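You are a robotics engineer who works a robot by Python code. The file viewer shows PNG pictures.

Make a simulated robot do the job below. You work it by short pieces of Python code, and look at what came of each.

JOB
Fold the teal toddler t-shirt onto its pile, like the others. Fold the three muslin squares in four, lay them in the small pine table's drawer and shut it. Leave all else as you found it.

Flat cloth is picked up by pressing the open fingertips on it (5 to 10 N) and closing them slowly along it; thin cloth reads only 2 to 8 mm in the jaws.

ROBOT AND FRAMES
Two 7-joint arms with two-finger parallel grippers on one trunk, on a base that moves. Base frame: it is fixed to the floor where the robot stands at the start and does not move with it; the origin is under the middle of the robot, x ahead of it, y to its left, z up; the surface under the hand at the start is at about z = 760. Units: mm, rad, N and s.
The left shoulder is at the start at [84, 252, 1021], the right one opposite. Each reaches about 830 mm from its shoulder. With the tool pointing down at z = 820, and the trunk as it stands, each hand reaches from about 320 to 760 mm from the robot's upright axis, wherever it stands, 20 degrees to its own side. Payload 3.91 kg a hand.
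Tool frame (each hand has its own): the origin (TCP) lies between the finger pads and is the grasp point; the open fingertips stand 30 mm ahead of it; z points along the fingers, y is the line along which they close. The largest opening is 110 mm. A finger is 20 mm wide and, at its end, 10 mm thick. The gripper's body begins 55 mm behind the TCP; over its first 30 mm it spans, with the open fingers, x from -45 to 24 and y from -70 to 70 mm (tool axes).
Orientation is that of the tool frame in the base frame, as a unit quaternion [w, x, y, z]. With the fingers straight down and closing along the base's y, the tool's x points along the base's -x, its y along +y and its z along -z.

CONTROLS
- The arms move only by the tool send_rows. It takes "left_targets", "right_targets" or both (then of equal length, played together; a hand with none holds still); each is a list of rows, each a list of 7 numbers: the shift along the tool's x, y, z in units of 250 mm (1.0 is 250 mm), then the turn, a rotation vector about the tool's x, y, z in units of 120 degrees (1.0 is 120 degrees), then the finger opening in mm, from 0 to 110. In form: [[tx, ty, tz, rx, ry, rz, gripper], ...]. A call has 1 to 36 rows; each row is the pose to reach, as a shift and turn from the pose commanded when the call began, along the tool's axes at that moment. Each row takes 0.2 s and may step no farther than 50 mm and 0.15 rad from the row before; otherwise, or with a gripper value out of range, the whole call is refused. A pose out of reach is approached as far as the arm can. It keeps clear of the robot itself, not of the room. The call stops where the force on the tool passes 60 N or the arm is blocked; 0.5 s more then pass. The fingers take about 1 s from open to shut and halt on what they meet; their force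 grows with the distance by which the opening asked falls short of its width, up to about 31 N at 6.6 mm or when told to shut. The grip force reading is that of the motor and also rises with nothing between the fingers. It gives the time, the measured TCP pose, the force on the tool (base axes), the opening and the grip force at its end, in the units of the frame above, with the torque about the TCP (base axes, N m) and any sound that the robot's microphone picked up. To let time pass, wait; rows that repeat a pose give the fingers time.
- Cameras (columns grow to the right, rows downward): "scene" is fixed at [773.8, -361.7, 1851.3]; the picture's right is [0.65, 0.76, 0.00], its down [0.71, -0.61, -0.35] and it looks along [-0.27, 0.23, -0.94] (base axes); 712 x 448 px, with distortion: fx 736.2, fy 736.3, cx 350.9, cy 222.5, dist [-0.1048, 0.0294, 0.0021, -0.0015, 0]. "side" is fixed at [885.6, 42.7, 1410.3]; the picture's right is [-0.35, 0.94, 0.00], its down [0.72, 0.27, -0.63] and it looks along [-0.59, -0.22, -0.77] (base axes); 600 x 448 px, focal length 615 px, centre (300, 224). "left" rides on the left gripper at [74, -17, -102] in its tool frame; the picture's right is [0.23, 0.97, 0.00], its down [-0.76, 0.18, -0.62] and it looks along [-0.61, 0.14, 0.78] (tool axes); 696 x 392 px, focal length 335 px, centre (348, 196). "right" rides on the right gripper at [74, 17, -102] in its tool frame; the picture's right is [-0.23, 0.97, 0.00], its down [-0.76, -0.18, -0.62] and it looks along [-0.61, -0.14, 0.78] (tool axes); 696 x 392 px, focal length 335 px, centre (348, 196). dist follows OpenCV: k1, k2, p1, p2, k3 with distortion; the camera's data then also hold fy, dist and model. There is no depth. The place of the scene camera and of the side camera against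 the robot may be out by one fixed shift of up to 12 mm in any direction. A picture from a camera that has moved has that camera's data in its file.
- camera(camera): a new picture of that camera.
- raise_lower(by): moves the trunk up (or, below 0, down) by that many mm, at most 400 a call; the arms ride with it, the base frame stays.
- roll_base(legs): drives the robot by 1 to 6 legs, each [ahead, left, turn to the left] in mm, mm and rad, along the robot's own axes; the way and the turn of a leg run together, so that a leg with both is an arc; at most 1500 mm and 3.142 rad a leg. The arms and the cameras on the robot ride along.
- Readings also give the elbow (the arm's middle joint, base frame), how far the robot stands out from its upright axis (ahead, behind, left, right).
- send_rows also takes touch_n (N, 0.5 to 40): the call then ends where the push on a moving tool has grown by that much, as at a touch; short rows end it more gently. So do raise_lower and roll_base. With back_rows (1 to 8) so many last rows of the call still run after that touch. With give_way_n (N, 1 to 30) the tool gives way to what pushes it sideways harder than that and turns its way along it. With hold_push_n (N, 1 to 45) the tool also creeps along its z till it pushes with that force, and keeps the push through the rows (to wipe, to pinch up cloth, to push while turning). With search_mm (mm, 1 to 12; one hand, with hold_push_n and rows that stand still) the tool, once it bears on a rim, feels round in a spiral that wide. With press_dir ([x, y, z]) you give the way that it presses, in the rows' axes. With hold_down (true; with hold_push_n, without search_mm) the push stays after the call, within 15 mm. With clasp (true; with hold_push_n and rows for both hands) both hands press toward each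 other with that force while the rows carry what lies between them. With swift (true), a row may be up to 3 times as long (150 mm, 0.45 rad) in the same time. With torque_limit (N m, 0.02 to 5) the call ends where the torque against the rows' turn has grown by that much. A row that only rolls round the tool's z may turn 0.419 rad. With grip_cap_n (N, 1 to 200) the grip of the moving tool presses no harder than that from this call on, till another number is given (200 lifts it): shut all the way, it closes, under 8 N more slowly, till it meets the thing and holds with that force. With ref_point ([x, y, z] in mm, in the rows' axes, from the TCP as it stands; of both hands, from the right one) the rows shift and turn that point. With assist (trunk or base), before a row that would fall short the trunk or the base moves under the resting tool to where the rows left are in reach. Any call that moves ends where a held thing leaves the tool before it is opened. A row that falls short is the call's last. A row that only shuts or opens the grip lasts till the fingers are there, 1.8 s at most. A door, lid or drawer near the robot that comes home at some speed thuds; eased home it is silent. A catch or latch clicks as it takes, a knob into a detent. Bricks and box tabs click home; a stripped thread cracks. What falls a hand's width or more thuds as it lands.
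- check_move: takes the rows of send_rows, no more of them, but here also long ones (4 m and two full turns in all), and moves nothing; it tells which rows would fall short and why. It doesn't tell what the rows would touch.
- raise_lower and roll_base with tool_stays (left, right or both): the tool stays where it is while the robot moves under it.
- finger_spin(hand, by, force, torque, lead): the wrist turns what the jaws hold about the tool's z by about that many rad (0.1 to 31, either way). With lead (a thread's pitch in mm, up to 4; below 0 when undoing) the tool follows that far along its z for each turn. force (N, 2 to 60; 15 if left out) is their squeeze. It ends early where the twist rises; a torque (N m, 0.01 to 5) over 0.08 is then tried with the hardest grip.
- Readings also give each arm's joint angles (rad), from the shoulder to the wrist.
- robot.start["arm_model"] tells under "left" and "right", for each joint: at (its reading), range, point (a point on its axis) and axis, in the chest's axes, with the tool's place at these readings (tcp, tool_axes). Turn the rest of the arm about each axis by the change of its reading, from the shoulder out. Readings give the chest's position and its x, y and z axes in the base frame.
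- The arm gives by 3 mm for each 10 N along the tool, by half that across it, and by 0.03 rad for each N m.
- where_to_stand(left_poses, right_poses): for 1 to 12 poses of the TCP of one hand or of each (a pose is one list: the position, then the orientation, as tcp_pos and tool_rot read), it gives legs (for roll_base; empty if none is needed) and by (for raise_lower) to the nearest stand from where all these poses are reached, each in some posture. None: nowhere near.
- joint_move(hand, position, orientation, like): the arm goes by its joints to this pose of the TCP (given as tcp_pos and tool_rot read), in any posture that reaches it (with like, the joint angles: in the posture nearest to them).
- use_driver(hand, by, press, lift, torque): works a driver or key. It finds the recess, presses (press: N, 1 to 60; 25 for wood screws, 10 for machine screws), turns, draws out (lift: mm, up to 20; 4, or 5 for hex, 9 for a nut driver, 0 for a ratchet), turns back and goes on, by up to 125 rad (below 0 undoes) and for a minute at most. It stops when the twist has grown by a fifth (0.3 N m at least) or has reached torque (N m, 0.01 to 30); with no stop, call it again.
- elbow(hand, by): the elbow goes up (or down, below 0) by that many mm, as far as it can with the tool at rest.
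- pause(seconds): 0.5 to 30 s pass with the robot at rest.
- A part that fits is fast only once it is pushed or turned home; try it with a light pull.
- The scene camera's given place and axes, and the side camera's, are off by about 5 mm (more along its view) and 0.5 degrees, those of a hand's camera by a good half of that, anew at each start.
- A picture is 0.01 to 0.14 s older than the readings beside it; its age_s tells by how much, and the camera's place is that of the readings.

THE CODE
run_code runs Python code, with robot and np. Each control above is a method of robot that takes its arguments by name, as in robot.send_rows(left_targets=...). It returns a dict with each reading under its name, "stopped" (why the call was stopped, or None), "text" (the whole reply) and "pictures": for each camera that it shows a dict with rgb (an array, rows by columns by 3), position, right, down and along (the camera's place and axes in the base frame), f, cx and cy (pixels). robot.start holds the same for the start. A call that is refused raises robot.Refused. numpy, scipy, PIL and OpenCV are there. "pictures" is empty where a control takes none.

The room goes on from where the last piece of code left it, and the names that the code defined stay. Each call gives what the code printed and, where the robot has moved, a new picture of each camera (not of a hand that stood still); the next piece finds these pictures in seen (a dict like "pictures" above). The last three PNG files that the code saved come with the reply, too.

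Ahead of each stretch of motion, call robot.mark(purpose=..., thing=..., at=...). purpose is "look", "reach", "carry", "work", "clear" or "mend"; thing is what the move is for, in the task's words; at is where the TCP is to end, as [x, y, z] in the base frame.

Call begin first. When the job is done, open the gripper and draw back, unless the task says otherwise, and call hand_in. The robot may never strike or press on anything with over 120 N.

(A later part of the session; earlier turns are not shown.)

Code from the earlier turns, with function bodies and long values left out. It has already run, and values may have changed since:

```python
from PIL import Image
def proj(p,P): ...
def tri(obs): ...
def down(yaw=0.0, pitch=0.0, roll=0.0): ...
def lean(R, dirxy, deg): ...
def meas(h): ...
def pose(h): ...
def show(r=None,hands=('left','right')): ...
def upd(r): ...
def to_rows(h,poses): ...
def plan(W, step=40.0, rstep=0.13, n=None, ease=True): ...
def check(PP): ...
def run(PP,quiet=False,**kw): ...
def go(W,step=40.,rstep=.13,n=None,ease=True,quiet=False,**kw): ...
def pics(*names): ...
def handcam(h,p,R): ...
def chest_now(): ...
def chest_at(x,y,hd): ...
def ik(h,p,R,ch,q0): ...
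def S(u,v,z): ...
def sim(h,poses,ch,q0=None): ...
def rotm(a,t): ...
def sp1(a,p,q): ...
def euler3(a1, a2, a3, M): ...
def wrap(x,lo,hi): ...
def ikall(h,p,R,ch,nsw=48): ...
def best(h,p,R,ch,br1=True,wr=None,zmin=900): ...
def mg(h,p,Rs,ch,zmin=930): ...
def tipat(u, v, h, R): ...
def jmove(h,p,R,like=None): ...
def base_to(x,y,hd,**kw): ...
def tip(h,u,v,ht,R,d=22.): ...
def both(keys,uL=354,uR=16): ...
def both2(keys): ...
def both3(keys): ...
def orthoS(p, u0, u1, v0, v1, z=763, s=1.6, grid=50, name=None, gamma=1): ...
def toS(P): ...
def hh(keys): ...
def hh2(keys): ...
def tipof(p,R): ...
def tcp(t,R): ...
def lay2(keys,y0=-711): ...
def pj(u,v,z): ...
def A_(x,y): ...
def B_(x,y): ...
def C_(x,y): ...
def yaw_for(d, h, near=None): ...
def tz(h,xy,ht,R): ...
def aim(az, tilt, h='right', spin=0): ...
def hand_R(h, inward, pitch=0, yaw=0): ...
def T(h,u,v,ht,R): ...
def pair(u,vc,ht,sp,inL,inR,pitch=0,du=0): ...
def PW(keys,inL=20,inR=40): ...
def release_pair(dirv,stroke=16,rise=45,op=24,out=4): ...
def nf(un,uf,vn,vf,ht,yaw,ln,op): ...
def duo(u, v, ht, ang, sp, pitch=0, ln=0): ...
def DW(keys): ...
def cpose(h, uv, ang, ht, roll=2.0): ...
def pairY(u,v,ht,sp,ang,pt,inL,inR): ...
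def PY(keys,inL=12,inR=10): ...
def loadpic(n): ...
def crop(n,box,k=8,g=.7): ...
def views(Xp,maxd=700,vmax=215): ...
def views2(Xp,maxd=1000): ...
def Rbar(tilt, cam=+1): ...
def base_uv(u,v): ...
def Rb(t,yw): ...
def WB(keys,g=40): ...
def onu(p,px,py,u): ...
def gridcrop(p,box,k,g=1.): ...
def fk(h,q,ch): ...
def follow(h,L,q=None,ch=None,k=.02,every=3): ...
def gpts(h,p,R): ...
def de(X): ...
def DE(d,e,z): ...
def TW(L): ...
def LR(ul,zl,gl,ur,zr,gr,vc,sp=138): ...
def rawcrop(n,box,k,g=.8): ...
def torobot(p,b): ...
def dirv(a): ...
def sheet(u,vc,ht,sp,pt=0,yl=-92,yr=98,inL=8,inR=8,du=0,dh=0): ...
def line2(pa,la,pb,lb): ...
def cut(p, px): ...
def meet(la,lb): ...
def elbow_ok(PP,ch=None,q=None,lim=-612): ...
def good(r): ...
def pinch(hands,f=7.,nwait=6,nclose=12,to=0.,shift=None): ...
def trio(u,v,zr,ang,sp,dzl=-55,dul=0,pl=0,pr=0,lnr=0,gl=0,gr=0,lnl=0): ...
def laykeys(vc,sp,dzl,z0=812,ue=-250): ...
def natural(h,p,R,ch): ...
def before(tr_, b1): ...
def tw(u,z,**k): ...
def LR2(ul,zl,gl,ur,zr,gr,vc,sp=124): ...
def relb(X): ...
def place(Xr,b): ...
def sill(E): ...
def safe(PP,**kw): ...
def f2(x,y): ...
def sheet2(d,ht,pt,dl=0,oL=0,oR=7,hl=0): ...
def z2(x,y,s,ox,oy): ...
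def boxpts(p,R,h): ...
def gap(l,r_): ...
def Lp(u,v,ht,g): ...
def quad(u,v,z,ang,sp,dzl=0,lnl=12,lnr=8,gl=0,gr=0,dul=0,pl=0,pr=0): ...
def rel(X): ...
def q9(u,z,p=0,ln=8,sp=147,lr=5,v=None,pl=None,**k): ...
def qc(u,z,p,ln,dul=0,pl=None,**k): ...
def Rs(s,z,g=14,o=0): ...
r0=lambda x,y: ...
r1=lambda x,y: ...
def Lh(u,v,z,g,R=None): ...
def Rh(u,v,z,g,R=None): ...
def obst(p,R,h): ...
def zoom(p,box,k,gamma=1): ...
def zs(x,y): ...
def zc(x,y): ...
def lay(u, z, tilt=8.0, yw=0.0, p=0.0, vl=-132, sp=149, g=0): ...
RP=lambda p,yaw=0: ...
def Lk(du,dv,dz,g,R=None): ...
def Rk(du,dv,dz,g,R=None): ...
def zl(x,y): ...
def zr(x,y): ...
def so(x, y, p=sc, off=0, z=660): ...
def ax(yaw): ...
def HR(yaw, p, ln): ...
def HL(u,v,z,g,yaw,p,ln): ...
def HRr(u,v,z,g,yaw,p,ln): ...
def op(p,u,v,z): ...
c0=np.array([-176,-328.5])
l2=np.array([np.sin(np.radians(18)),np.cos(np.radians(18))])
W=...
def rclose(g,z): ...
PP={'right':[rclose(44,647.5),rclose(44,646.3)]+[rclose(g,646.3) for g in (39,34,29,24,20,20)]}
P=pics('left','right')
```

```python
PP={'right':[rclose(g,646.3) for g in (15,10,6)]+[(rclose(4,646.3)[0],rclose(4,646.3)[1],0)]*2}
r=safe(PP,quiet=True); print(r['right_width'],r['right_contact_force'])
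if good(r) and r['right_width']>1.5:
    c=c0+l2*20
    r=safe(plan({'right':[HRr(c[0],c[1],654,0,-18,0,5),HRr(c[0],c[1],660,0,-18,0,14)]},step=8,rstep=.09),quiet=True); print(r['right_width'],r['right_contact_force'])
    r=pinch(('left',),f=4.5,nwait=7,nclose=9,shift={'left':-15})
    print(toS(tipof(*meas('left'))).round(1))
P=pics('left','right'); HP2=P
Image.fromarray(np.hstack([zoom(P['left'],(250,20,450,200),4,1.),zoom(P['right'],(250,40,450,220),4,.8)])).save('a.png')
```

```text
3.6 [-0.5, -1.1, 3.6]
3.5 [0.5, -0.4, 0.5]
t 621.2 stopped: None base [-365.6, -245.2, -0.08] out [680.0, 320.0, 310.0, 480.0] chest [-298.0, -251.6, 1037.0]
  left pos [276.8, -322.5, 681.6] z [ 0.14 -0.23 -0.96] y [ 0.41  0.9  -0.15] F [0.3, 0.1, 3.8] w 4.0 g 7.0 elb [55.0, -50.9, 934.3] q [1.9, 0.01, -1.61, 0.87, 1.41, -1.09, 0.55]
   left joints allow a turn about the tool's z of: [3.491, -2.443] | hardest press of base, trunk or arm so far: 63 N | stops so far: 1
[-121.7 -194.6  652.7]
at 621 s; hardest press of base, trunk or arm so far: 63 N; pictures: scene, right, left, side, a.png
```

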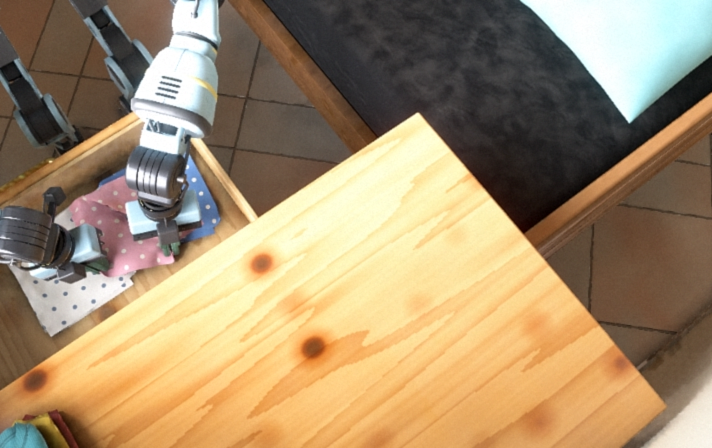

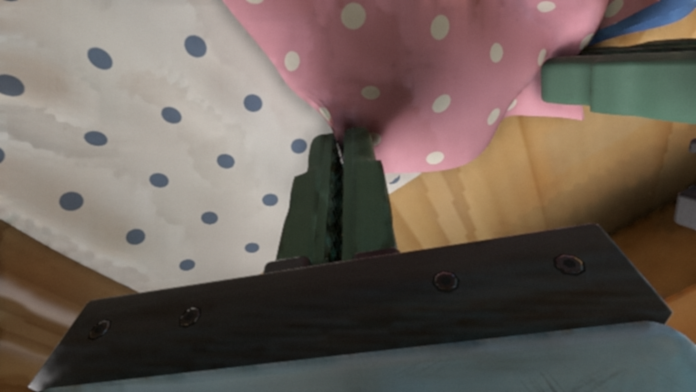

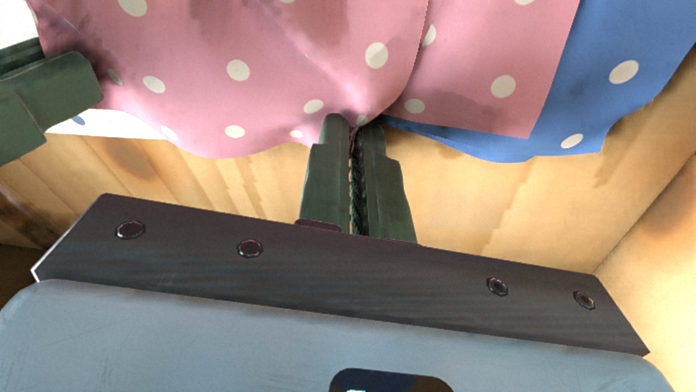

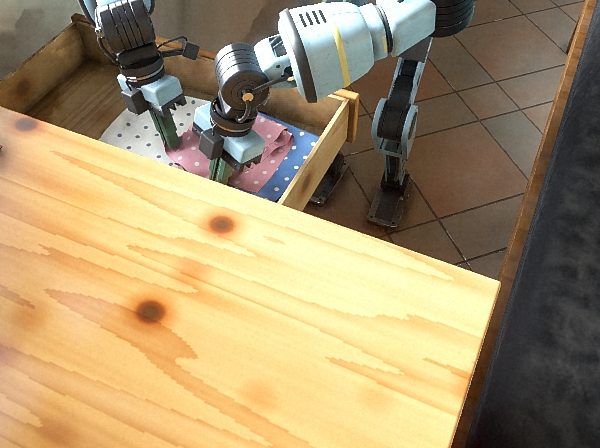

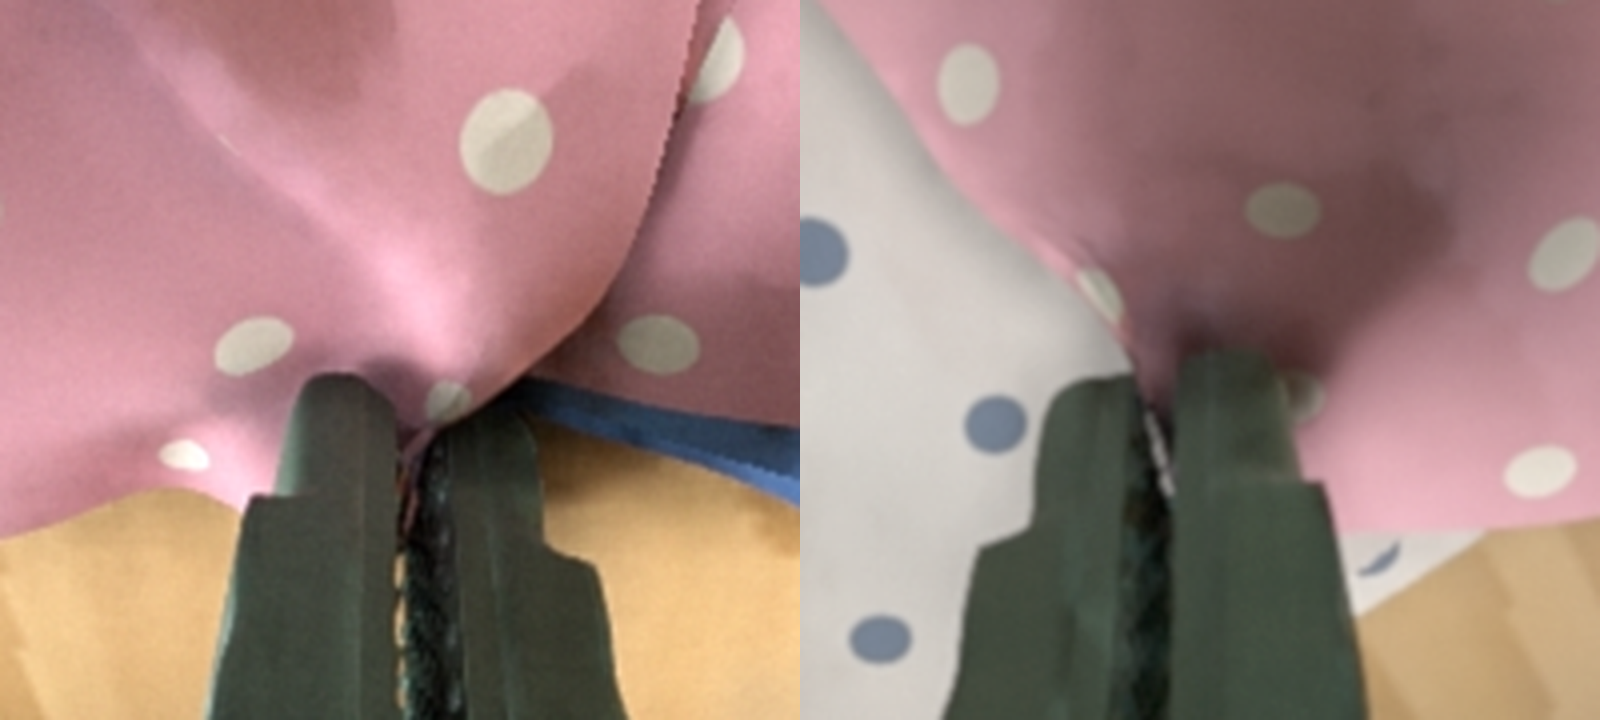

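```python
W={'left':[HL(-123,-194,660,0,-18,11,-8),HL(-130,-190,678,0,-16,9,-7)],'right':[HRr(-170,-309,666,0,-18,0,15),HRr(-172,-307,680,0,-16,0,17)]}
PP=plan(W,step=9); print(len(PP['left']),'gap',min(gap(a,b) for a,b in zip(PP['left'],PP['right'])))
robot.mark(purpose='mend',thing='pink muslin square',at=[float(x) for x in W['right'][-1][0]])
r=safe(PP)
P=pics('left','right'); HP2=P
Image.fromarray(np.hstack([zoom(P['left'],(250,0,550,200),3,1.),zoom(P['right'],(396,0,696,200),3,.8)])).save('a.png')
```

```text
4 gap 21.434158234439558
t 622.4 stopped: None base [-365.6, -245.2, -0.08] out [670.0, 320.0, 310.0, 490.0] chest [-297.7, -251.6, 1035.9]
  left pos [269.6, -319.0, 709.2] z [ 0.1  -0.16 -0.98] y [ 0.36  0.93 -0.12] F [-0.2, -0.8, -0.1] w 3.1 g 4.3 elb [60.2, -51.8, 949.9] q [1.95, 0.01, -1.6, 0.91, 1.43, -1.22, 0.62]
  right pos [219.5, -446.2, 707.7] z [ 0.1   0.28 -0.96] y [0.33 0.9  0.29] F [0.2, -0.5, 0.6] w 3.5 g 7.3 elb [-45.1, -685.1, 908.1] q [1.73, 0.59, -1.3, 1.45, 1.35, -1.28, 1.07]
   left joints allow a turn about the tool's z of: [3.491, -2.443] | right joints allow a turn about the tool's z of: [1.92, -4.014] | hardest press of base, trunk or arm so far: 63 N | stops so far: 1
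at 622 s; hardest press of base, trunk or arm so far: 63 N; pictures: scene, right, left, side, a.png
```

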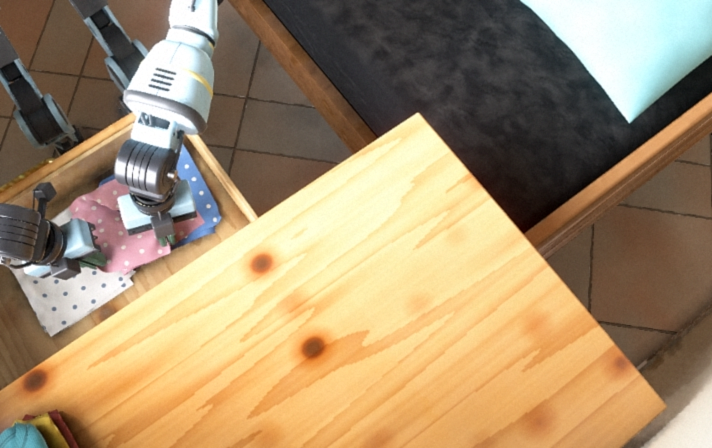

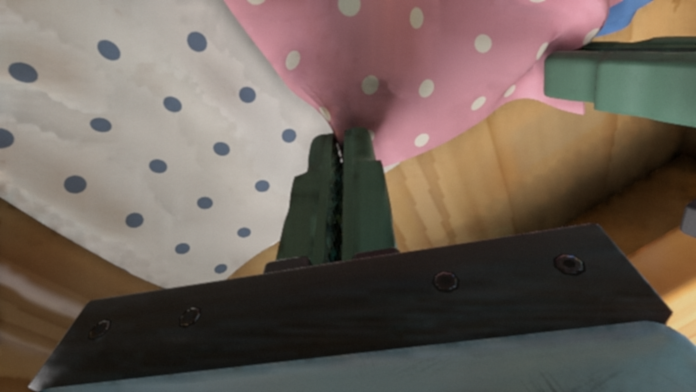

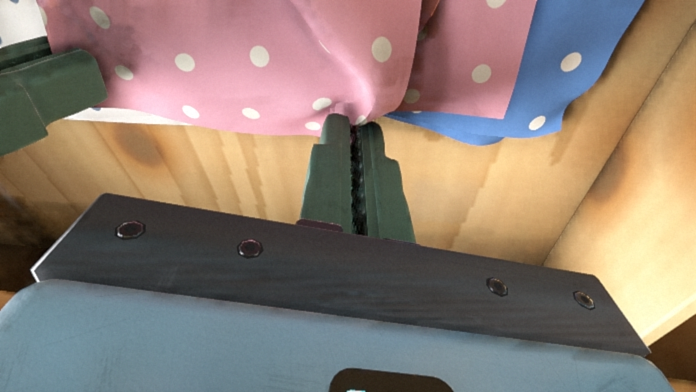

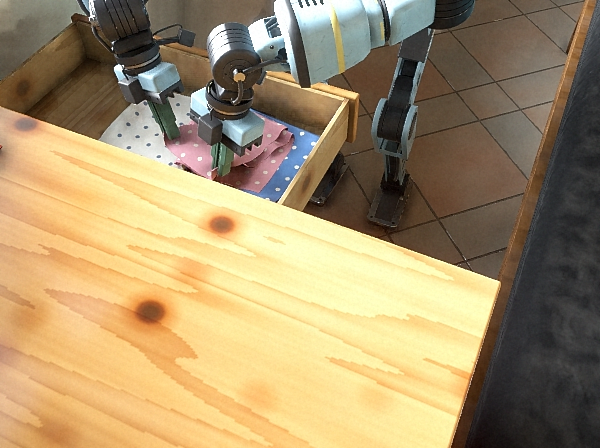

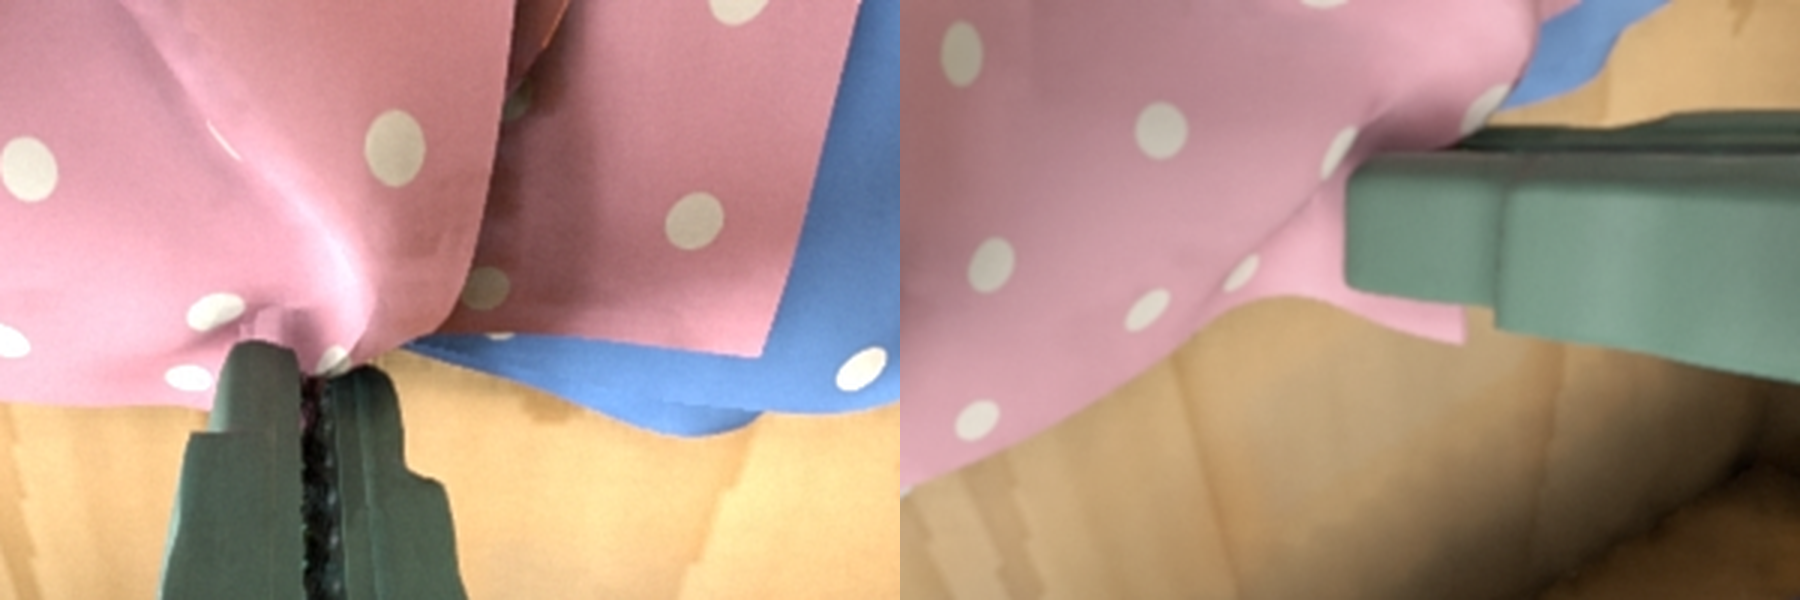

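```python
def pr(ul,ur,vl,vr,zl_,zr_,yaw,p,ll=-6,lr=16): return HL(ul,vl,zl_,0,yaw,p,ll),HRr(ur,vr,zr_,0,yaw,p,lr)
K=[pr(-165,-195,-174,-295,728,726,-11,12),pr(-222,-235,-153,-278,778,772,-4,16,-8,14),pr(-275,-277,-140,-266,803,799,0,18,-10,12),pr(-306,-304,-137,-264,806,803,0,18,-11,11)]
PP=plan(TW(K),step=18); print(len(PP['left']),'gap',min(gap(a,b) for a,b in zip(PP['left'],PP['right'])))
print([round(float(np.linalg.norm(tipof(*a[:2])-tipof(*b[:2])))) for a,b in zip(PP['left'],PP['right'])])
o=follow('right',PP['right'],every=3)
robot.mark(purpose='mend',thing='pink muslin square',at=[float(x) for x in K[-1][1][0]])
r=safe(PP)
P=pics('scene','side','left','right'); HP=P
Image.fromarray(orthoS(P['scene'],-400,-80,-380,-60,z=655,s=3,grid=20,gamma=1.6)).save('a.png')
Image.fromarray(zoom(P['side'],(145,0,345,210),5,1.4)).save('c.png')
```

```text
16 gap 20.955863570660206
[124, 124, 125, 125, 125, 125, 125, 126, 126, 126, 126, 126, 126, 126, 127, 127]
0 [1.74, 0.6, -1.3, 1.5, 1.33, -1.28, 1.1] err 0 0.00 elb [-421.0, -578.0, 910.0]
3 [1.77, 0.66, -1.32, 1.73, 1.19, -1.29, 1.2] err 0 0.00 elb [-427.0, -595.0, 923.0]
6 [1.81, 0.69, -1.32, 1.87, 1.16, -1.34, 1.24] err 0 0.00 elb [-428.0, -602.0, 934.0]
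9 [1.85, 0.7, -1.32, 1.99, 1.16, -1.4, 1.28] err 0 0.00 elb [-427.0, -605.0, 945.0]
12 [1.88, 0.7, -1.31, 2.12, 1.16, -1.47, 1.34] err 0 0.00 elb [-424.0, -605.0, 954.0]
15 [1.89, 0.7, -1.32, 2.23, 1.15, -1.53, 1.44] err 0 0.00 elb [-424.0, -606.0, 956.0]
NOT RUN: elbow near sill 99
at 622 s; hardest press of base, trunk or arm so far: 63 N; pictures: scene, side, a.png, c.png
```

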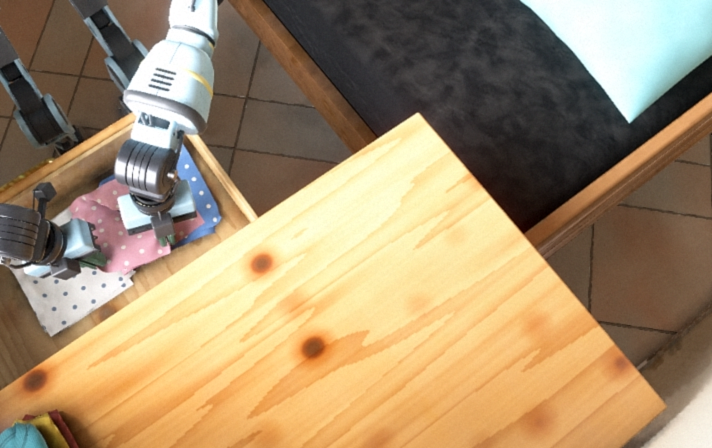

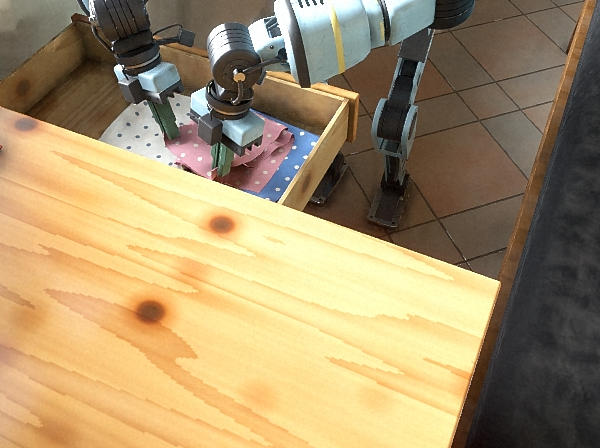

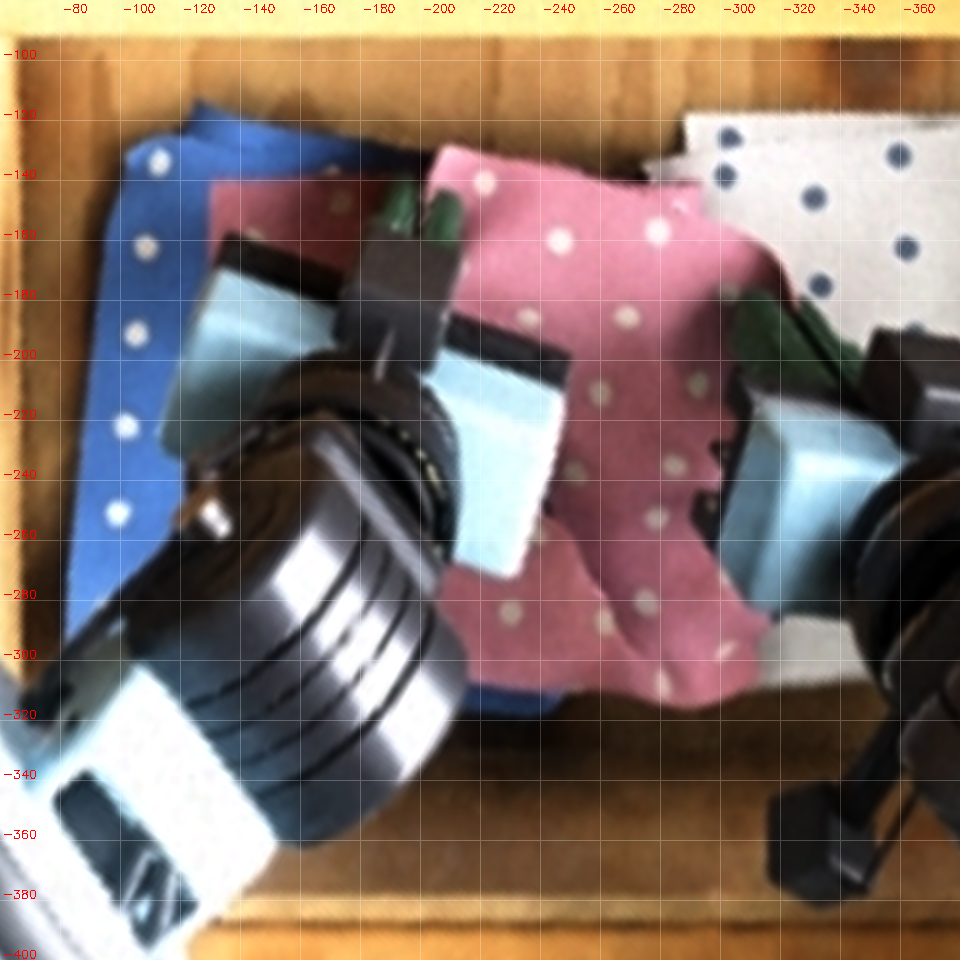

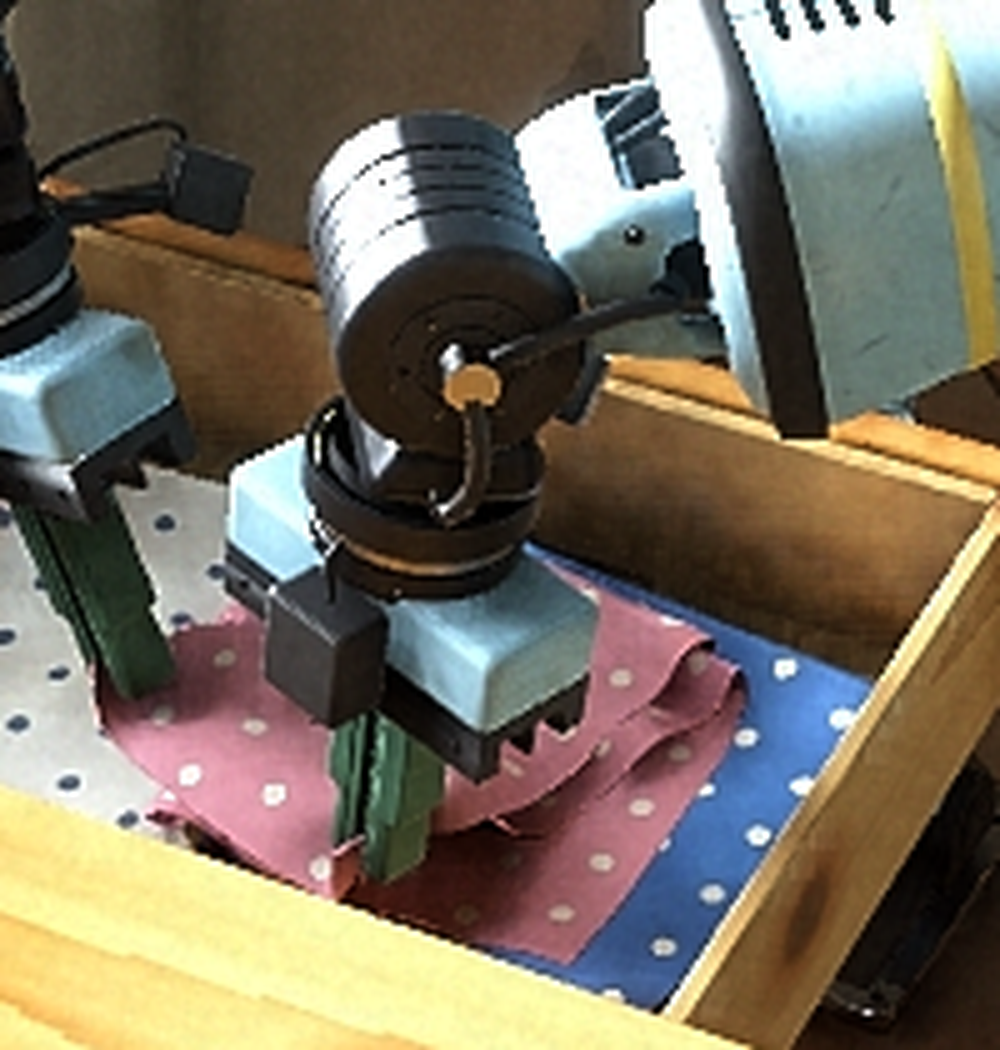

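```python
K=[pr(-165,-195,-174,-295,728,726,-11,10,-13,9),pr(-222,-235,-153,-278,778,772,-4,14,-18,3),pr(-275,-277,-140,-266,803,799,0,16,-19,2),pr(-306,-304,-137,-264,806,803,0,16,-19,2)]
PP=plan(TW(K),step=18); print(len(PP['left']),'gap',min(gap(a,b) for a,b in zip(PP['left'],PP['right'])),min(obst(*k[:2],'left')['wall'] for k in PP['left']))
o=follow('right',PP['right'],every=3)
robot.mark(purpose='mend',thing='pink muslin square',at=[float(x) for x in K[-1][1][0]])
r=safe(PP)
P=pics('scene','side','left','right'); HP=P
Image.fromarray(orthoS(P['scene'],-400,-80,-380,-60,z=655,s=3,grid=20,gamma=1.6)).save('a.png')
Image.fromarray(zoom(P['side'],(145,0,345,210),5,1.4)).save('c.png')
```

```text
16 gap 20.750823440403174 51
0 [1.75, 0.59, -1.31, 1.49, 1.33, -1.3, 1.1] err 0 0.00 elb [-419.0, -575.0, 911.0]
3 [1.82, 0.6, -1.36, 1.68, 1.2, -1.39, 1.23] err 0 0.00 elb [-413.0, -577.0, 931.0]
6 [1.88, 0.59, -1.37, 1.8, 1.17, -1.49, 1.3] err 0 0.00 elb [-407.0, -575.0, 945.0]
9 [1.93, 0.58, -1.39, 1.92, 1.16, -1.58, 1.35] err 0 0.00 elb [-402.0, -572.0, 958.0]
12 [1.95, 0.59, -1.38, 2.05, 1.18, -1.64, 1.41] err 0 0.00 elb [-400.0, -573.0, 967.0]
15 [1.99, 0.6, -1.41, 2.17, 1.2, -1.66, 1.51] err 0 0.00 elb [-401.0, -576.0, 976.0]
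t 626.0 stopped: None base [-365.6, -245.2, -0.08] out [490.0, 320.0, 460.0, 480.0] chest [-297.6, -251.6, 1035.2]
  left pos [95.0, -248.4, 836.3] z [ 0.23 -0.34 -0.91] y [ 0.16  0.94 -0.31] F [-0.2, -1.0, -0.2] w 3.2 g 4.6 elb [45.9, 125.0, 1000.3] q [2.09, 0.56, -1.53, 2.13, 1.24, -1.28, 1.57]
  right pos [85.4, -386.0, 830.8] z [ 0.28  0.02 -0.96] y [0.07 1.   0.04] F [0.3, 0.1, 0.4] w 3.5 g 7.6 elb [-28.0, -687.9, 964.0] q [1.94, 0.6, -1.36, 2.17, 1.18, -1.69, 1.5]
   left joints allow a turn about the tool's z of: [4.712, -1.745] | right joints allow a turn about the tool's z of: [1.571, -4.538] | hardest press of base, trunk or arm so far: 63 N | stops so far: 1
at 626 s; hardest press of base, trunk or arm so far: 63 N; pictures: scene, right, left, side, a.png, c.png
```

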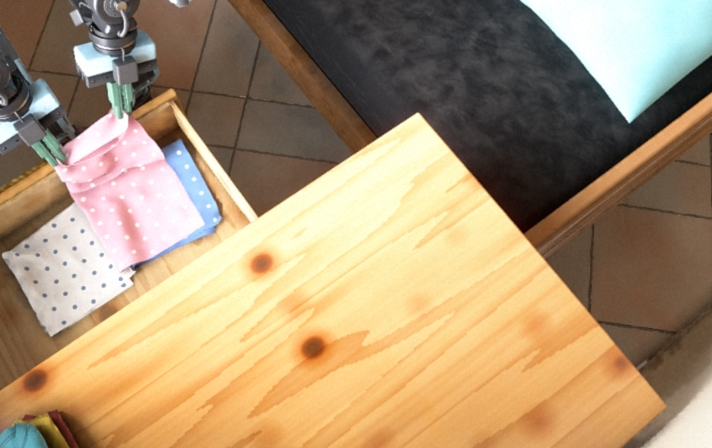

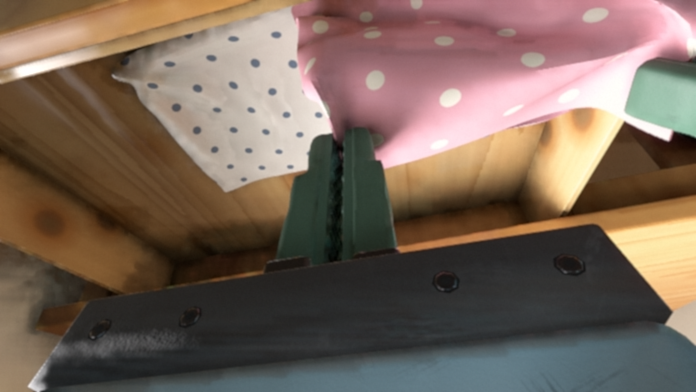

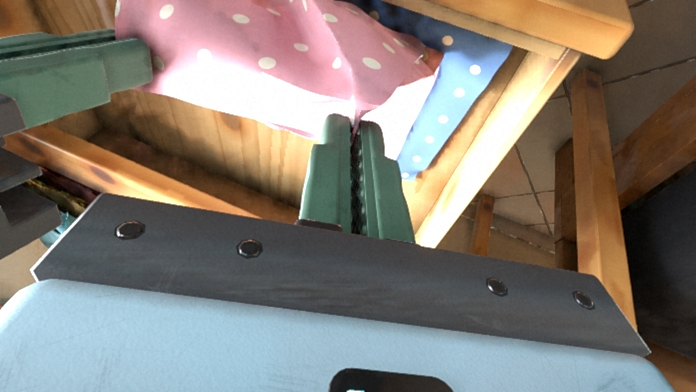

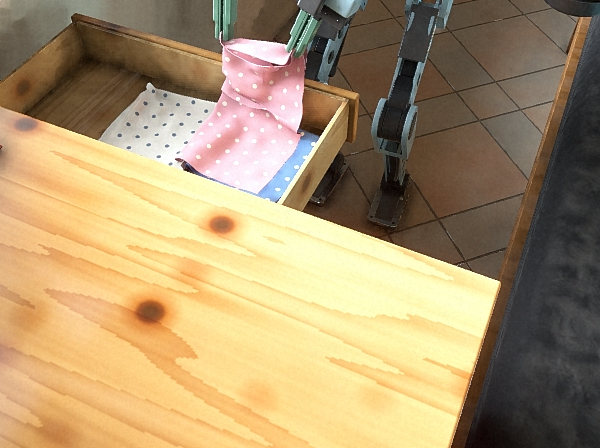

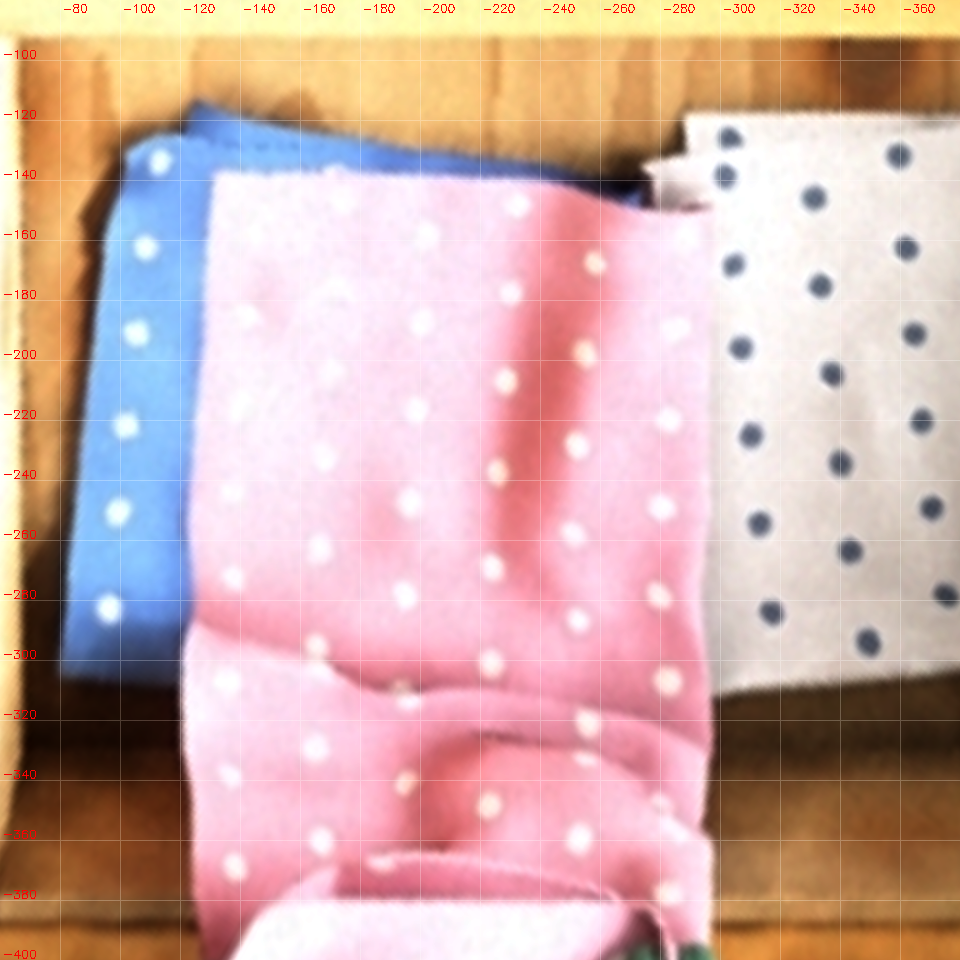

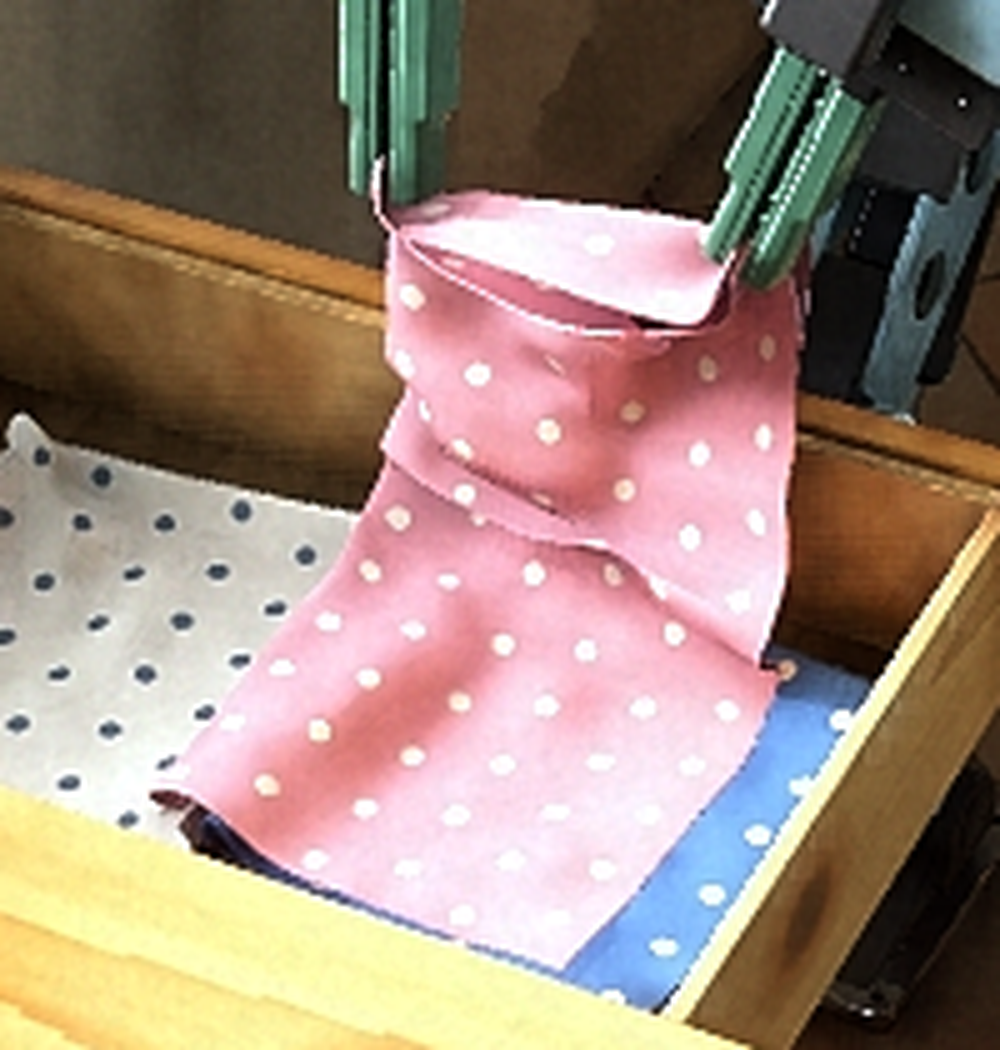

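```python
sc,sd=HP['scene'],HP['side']
def so3(x,y): return (sc,*proj(sc,S(-80-y/3,-60-x/3,655))[0])
def sd5(x,y): return (sd,*z2(x,y,5,145,0))
for k,a,b in[('L5',(233,577),(727,710)),('L6',(228,680),(738,600)),('L7',(230,775),(755,521)),('L8',(235,866),(764,436)),('M5',(318,645),(674,633)),('M7',(315,747),(690,537)),('M8',(321,840),(700,454)),('R5',(660,596),(371,571)),('R6',(668,682),(398,517)),('R8',(668,893),(400,362)),('Q5',(579,620),(449,581)),('Q8',(579,838),(460,447)),('R1',(684,235),(178,775)),('R2',(676,327),(232,721)),('Q1',(595,262),(266,785)),('Q3',(577,445),(368,678)),('P3',(506,381),(412,756)),('botR',(714,210),(152,795)),('botL',(214,173),(563,975))]:
    X,e=tri([so3(*a),sd5(*b)]); print(k,toS(X).round(),np.round(e,1).tolist())
Image.fromarray(zoom(sd,(205,25,320,150),9,1.6)).save('c.png')
Image.fromarray(zoom(sc,(45,100,185,230),8,2.2)).save('a.png')
```

```text
L5 [-277. -136.  650.] [[0.1, -1.0], [-0.8, 0.6]]
L6 [-287. -136.  694.] [[0.1, -1.2], [-1.0, 0.7]]
L7 [-305. -138.  715.] [[0.1, -1.1], [-0.9, 0.7]]
L8 [-317. -141.  742.] [[0.1, -1.3], [-1.1, 0.8]]
M5 [-292. -165.  663.] [[0.1, -1.2], [-0.9, 0.7]]
M7 [-306. -165.  697.] [[0.1, -1.2], [-1.0, 0.7]]
M8 [-321. -167.  723.] [[0.1, -1.2], [-1.0, 0.7]]
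R5 [-274. -278.  667.] [[0.0, -0.8], [-0.6, 0.5]]
R6 [-299. -281.  672.] [[0.0, -0.7], [-0.5, 0.4]]
R8 [-324. -280.  731.] [[0.0, 3.9], [3.0, -2.2]]
Q5 [-283. -252.  664.] [[0.0, -0.9], [-0.7, 0.5]]
Q8 [-321. -255.  704.] [[0.1, 4.9], [3.7, -2.8]]
R1 [-155. -287.  665.] [[-0.0, -0.5], [-0.4, 0.3]]
R2 [-185. -284.  665.] [[-0.0, -0.6], [-0.5, 0.4]]
Q1 [-164. -257.  664.] [[-0.0, -0.5], [-0.4, 0.3]]
Q3 [-224. -251.  666.] [[0.0, -0.6], [-0.5, 0.4]]
P3 [-211. -228.  648.] [[0.0, -0.6], [-0.5, 0.4]]
botR [-151. -298.  654.] [[-0.0, -0.6], [-0.4, 0.4]]
botL [-140. -131.  649.] [[0.0, -0.2], [-0.2, 0.2]]
at 626 s; hardest press of base, trunk or arm so far: 63 N; pictures: c.png, a.png
```

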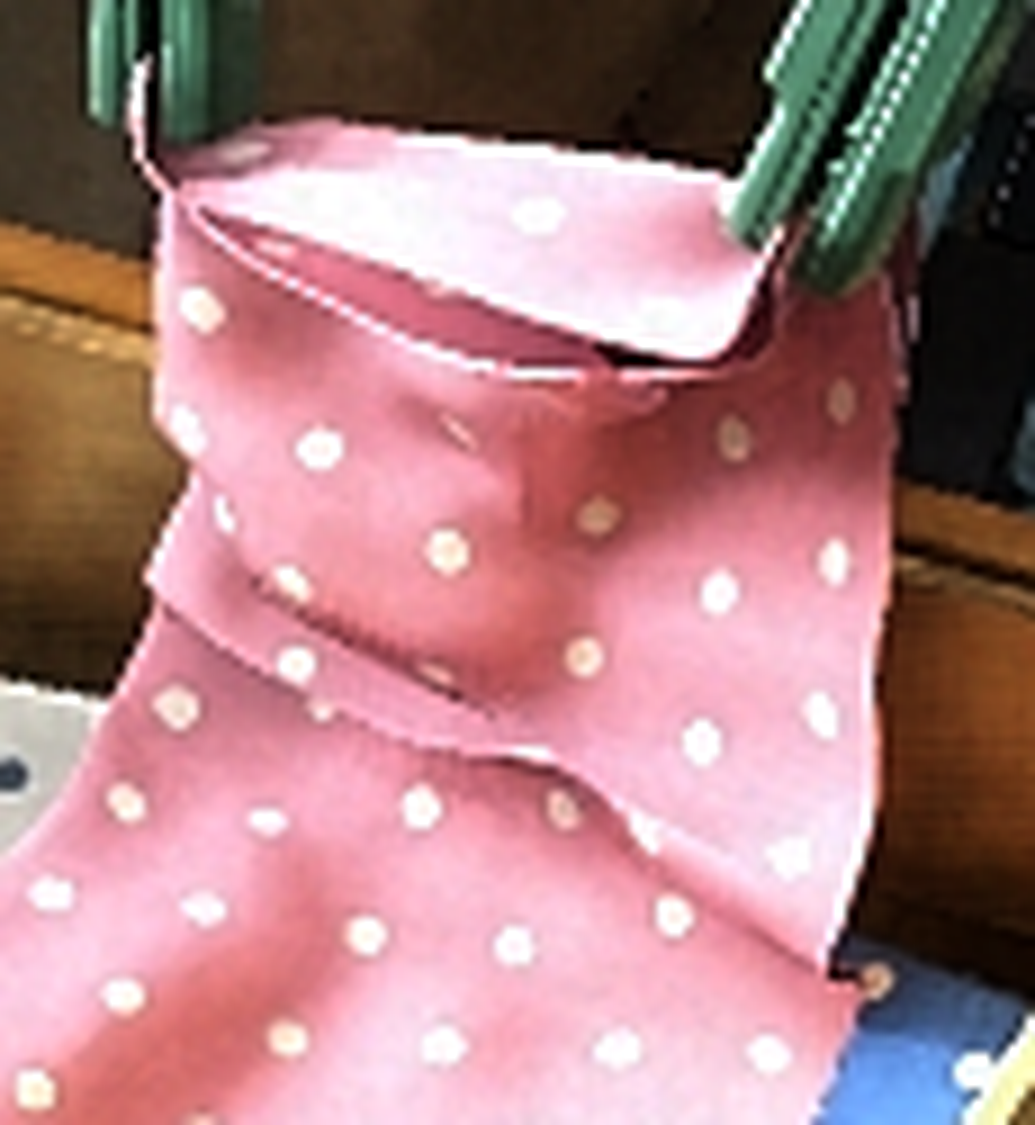

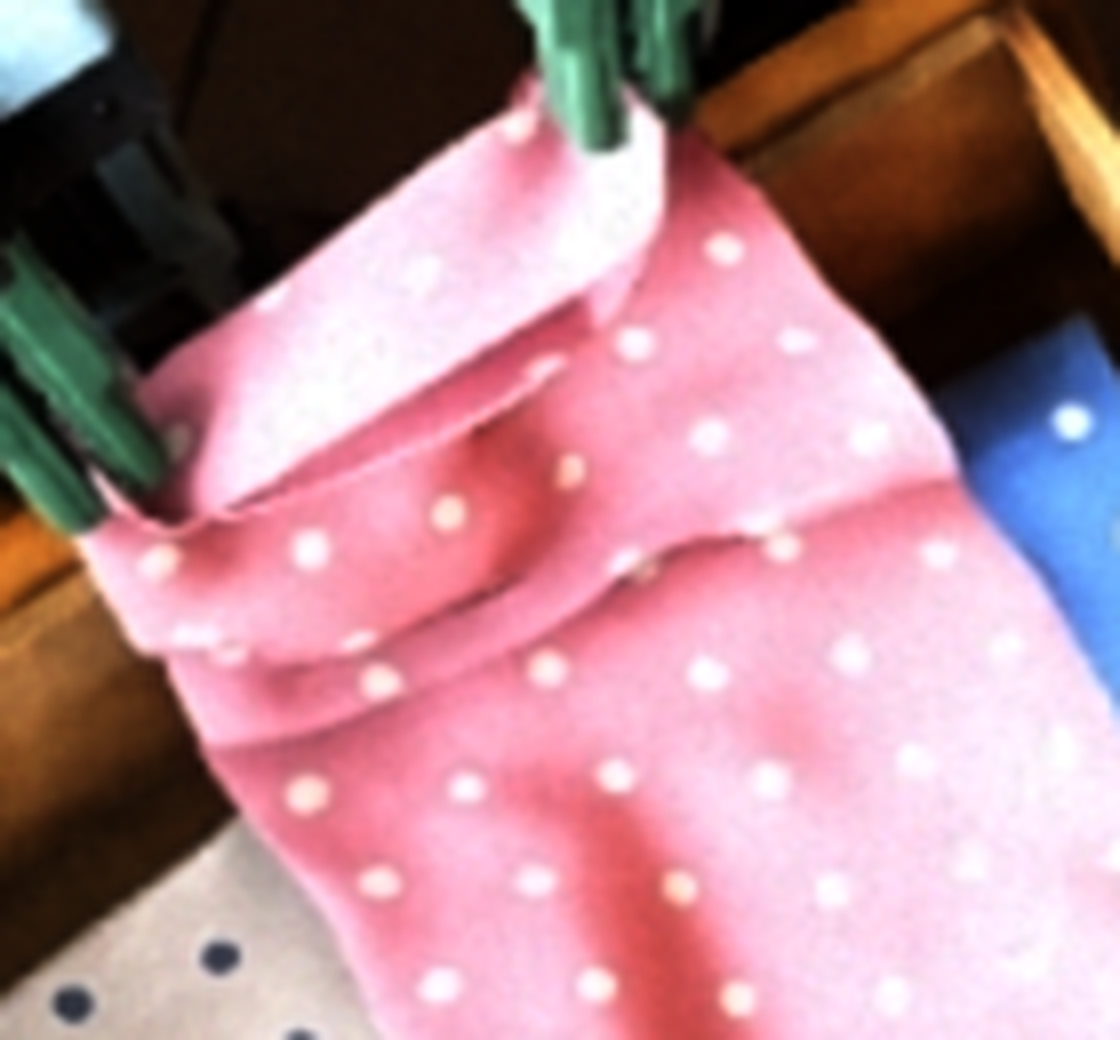

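```python
K=[pr(-304,-308,-138,-265,830,840,0,16,-19,2)]
PP=plan(TW(K),step=12); print(len(PP['left']))
robot.mark(purpose='mend',thing='pink muslin square',at=[float(x) for x in K[-1][1][0]])
r=safe(PP)
P=pics('scene','side','left','right'); HP=P; sc,sd=P['scene'],P['side']
Image.fromarray(zoom(sd,(165,5,325,205),6,1.6)).save('c.png')
Image.fromarray(orthoS(P['scene'],-400,-80,-380,-60,z=655,s=3,grid=20,gamma=2.2)).save('a.png')
```

```text
4
t 627.5 stopped: None base [-365.6, -245.2, -0.08] out [490.0, 320.0, 460.0, 480.0] chest [-297.7, -251.6, 1036.1]
  left pos [96.8, -249.9, 861.1] z [ 0.23 -0.34 -0.91] y [ 0.16  0.94 -0.31] F [-0.2, -1.0, -0.2] w 3.1 g 4.6 elb [48.1, 123.1, 1013.2] q [2.12, 0.55, -1.49, 2.12, 1.3, -1.31, 1.56]
  right pos [81.5, -386.1, 867.9] z [ 0.28  0.02 -0.96] y [0.07 1.   0.04] F [0.5, -0.2, 0.6] w 3.5 g 6.8 elb [-24.1, -687.2, 986.1] q [2.01, 0.59, -1.32, 2.18, 1.28, -1.74, 1.51]
   left joints allow a turn about the tool's z of: [4.538, -1.745] | right joints allow a turn about the tool's z of: [1.571, -4.538] | hardest press of base, trunk or arm so far: 63 N | stops so far: 1
at 628 s; hardest press of base, trunk or arm so far: 63 N; pictures: scene, right, left, side, c.png, a.png
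```

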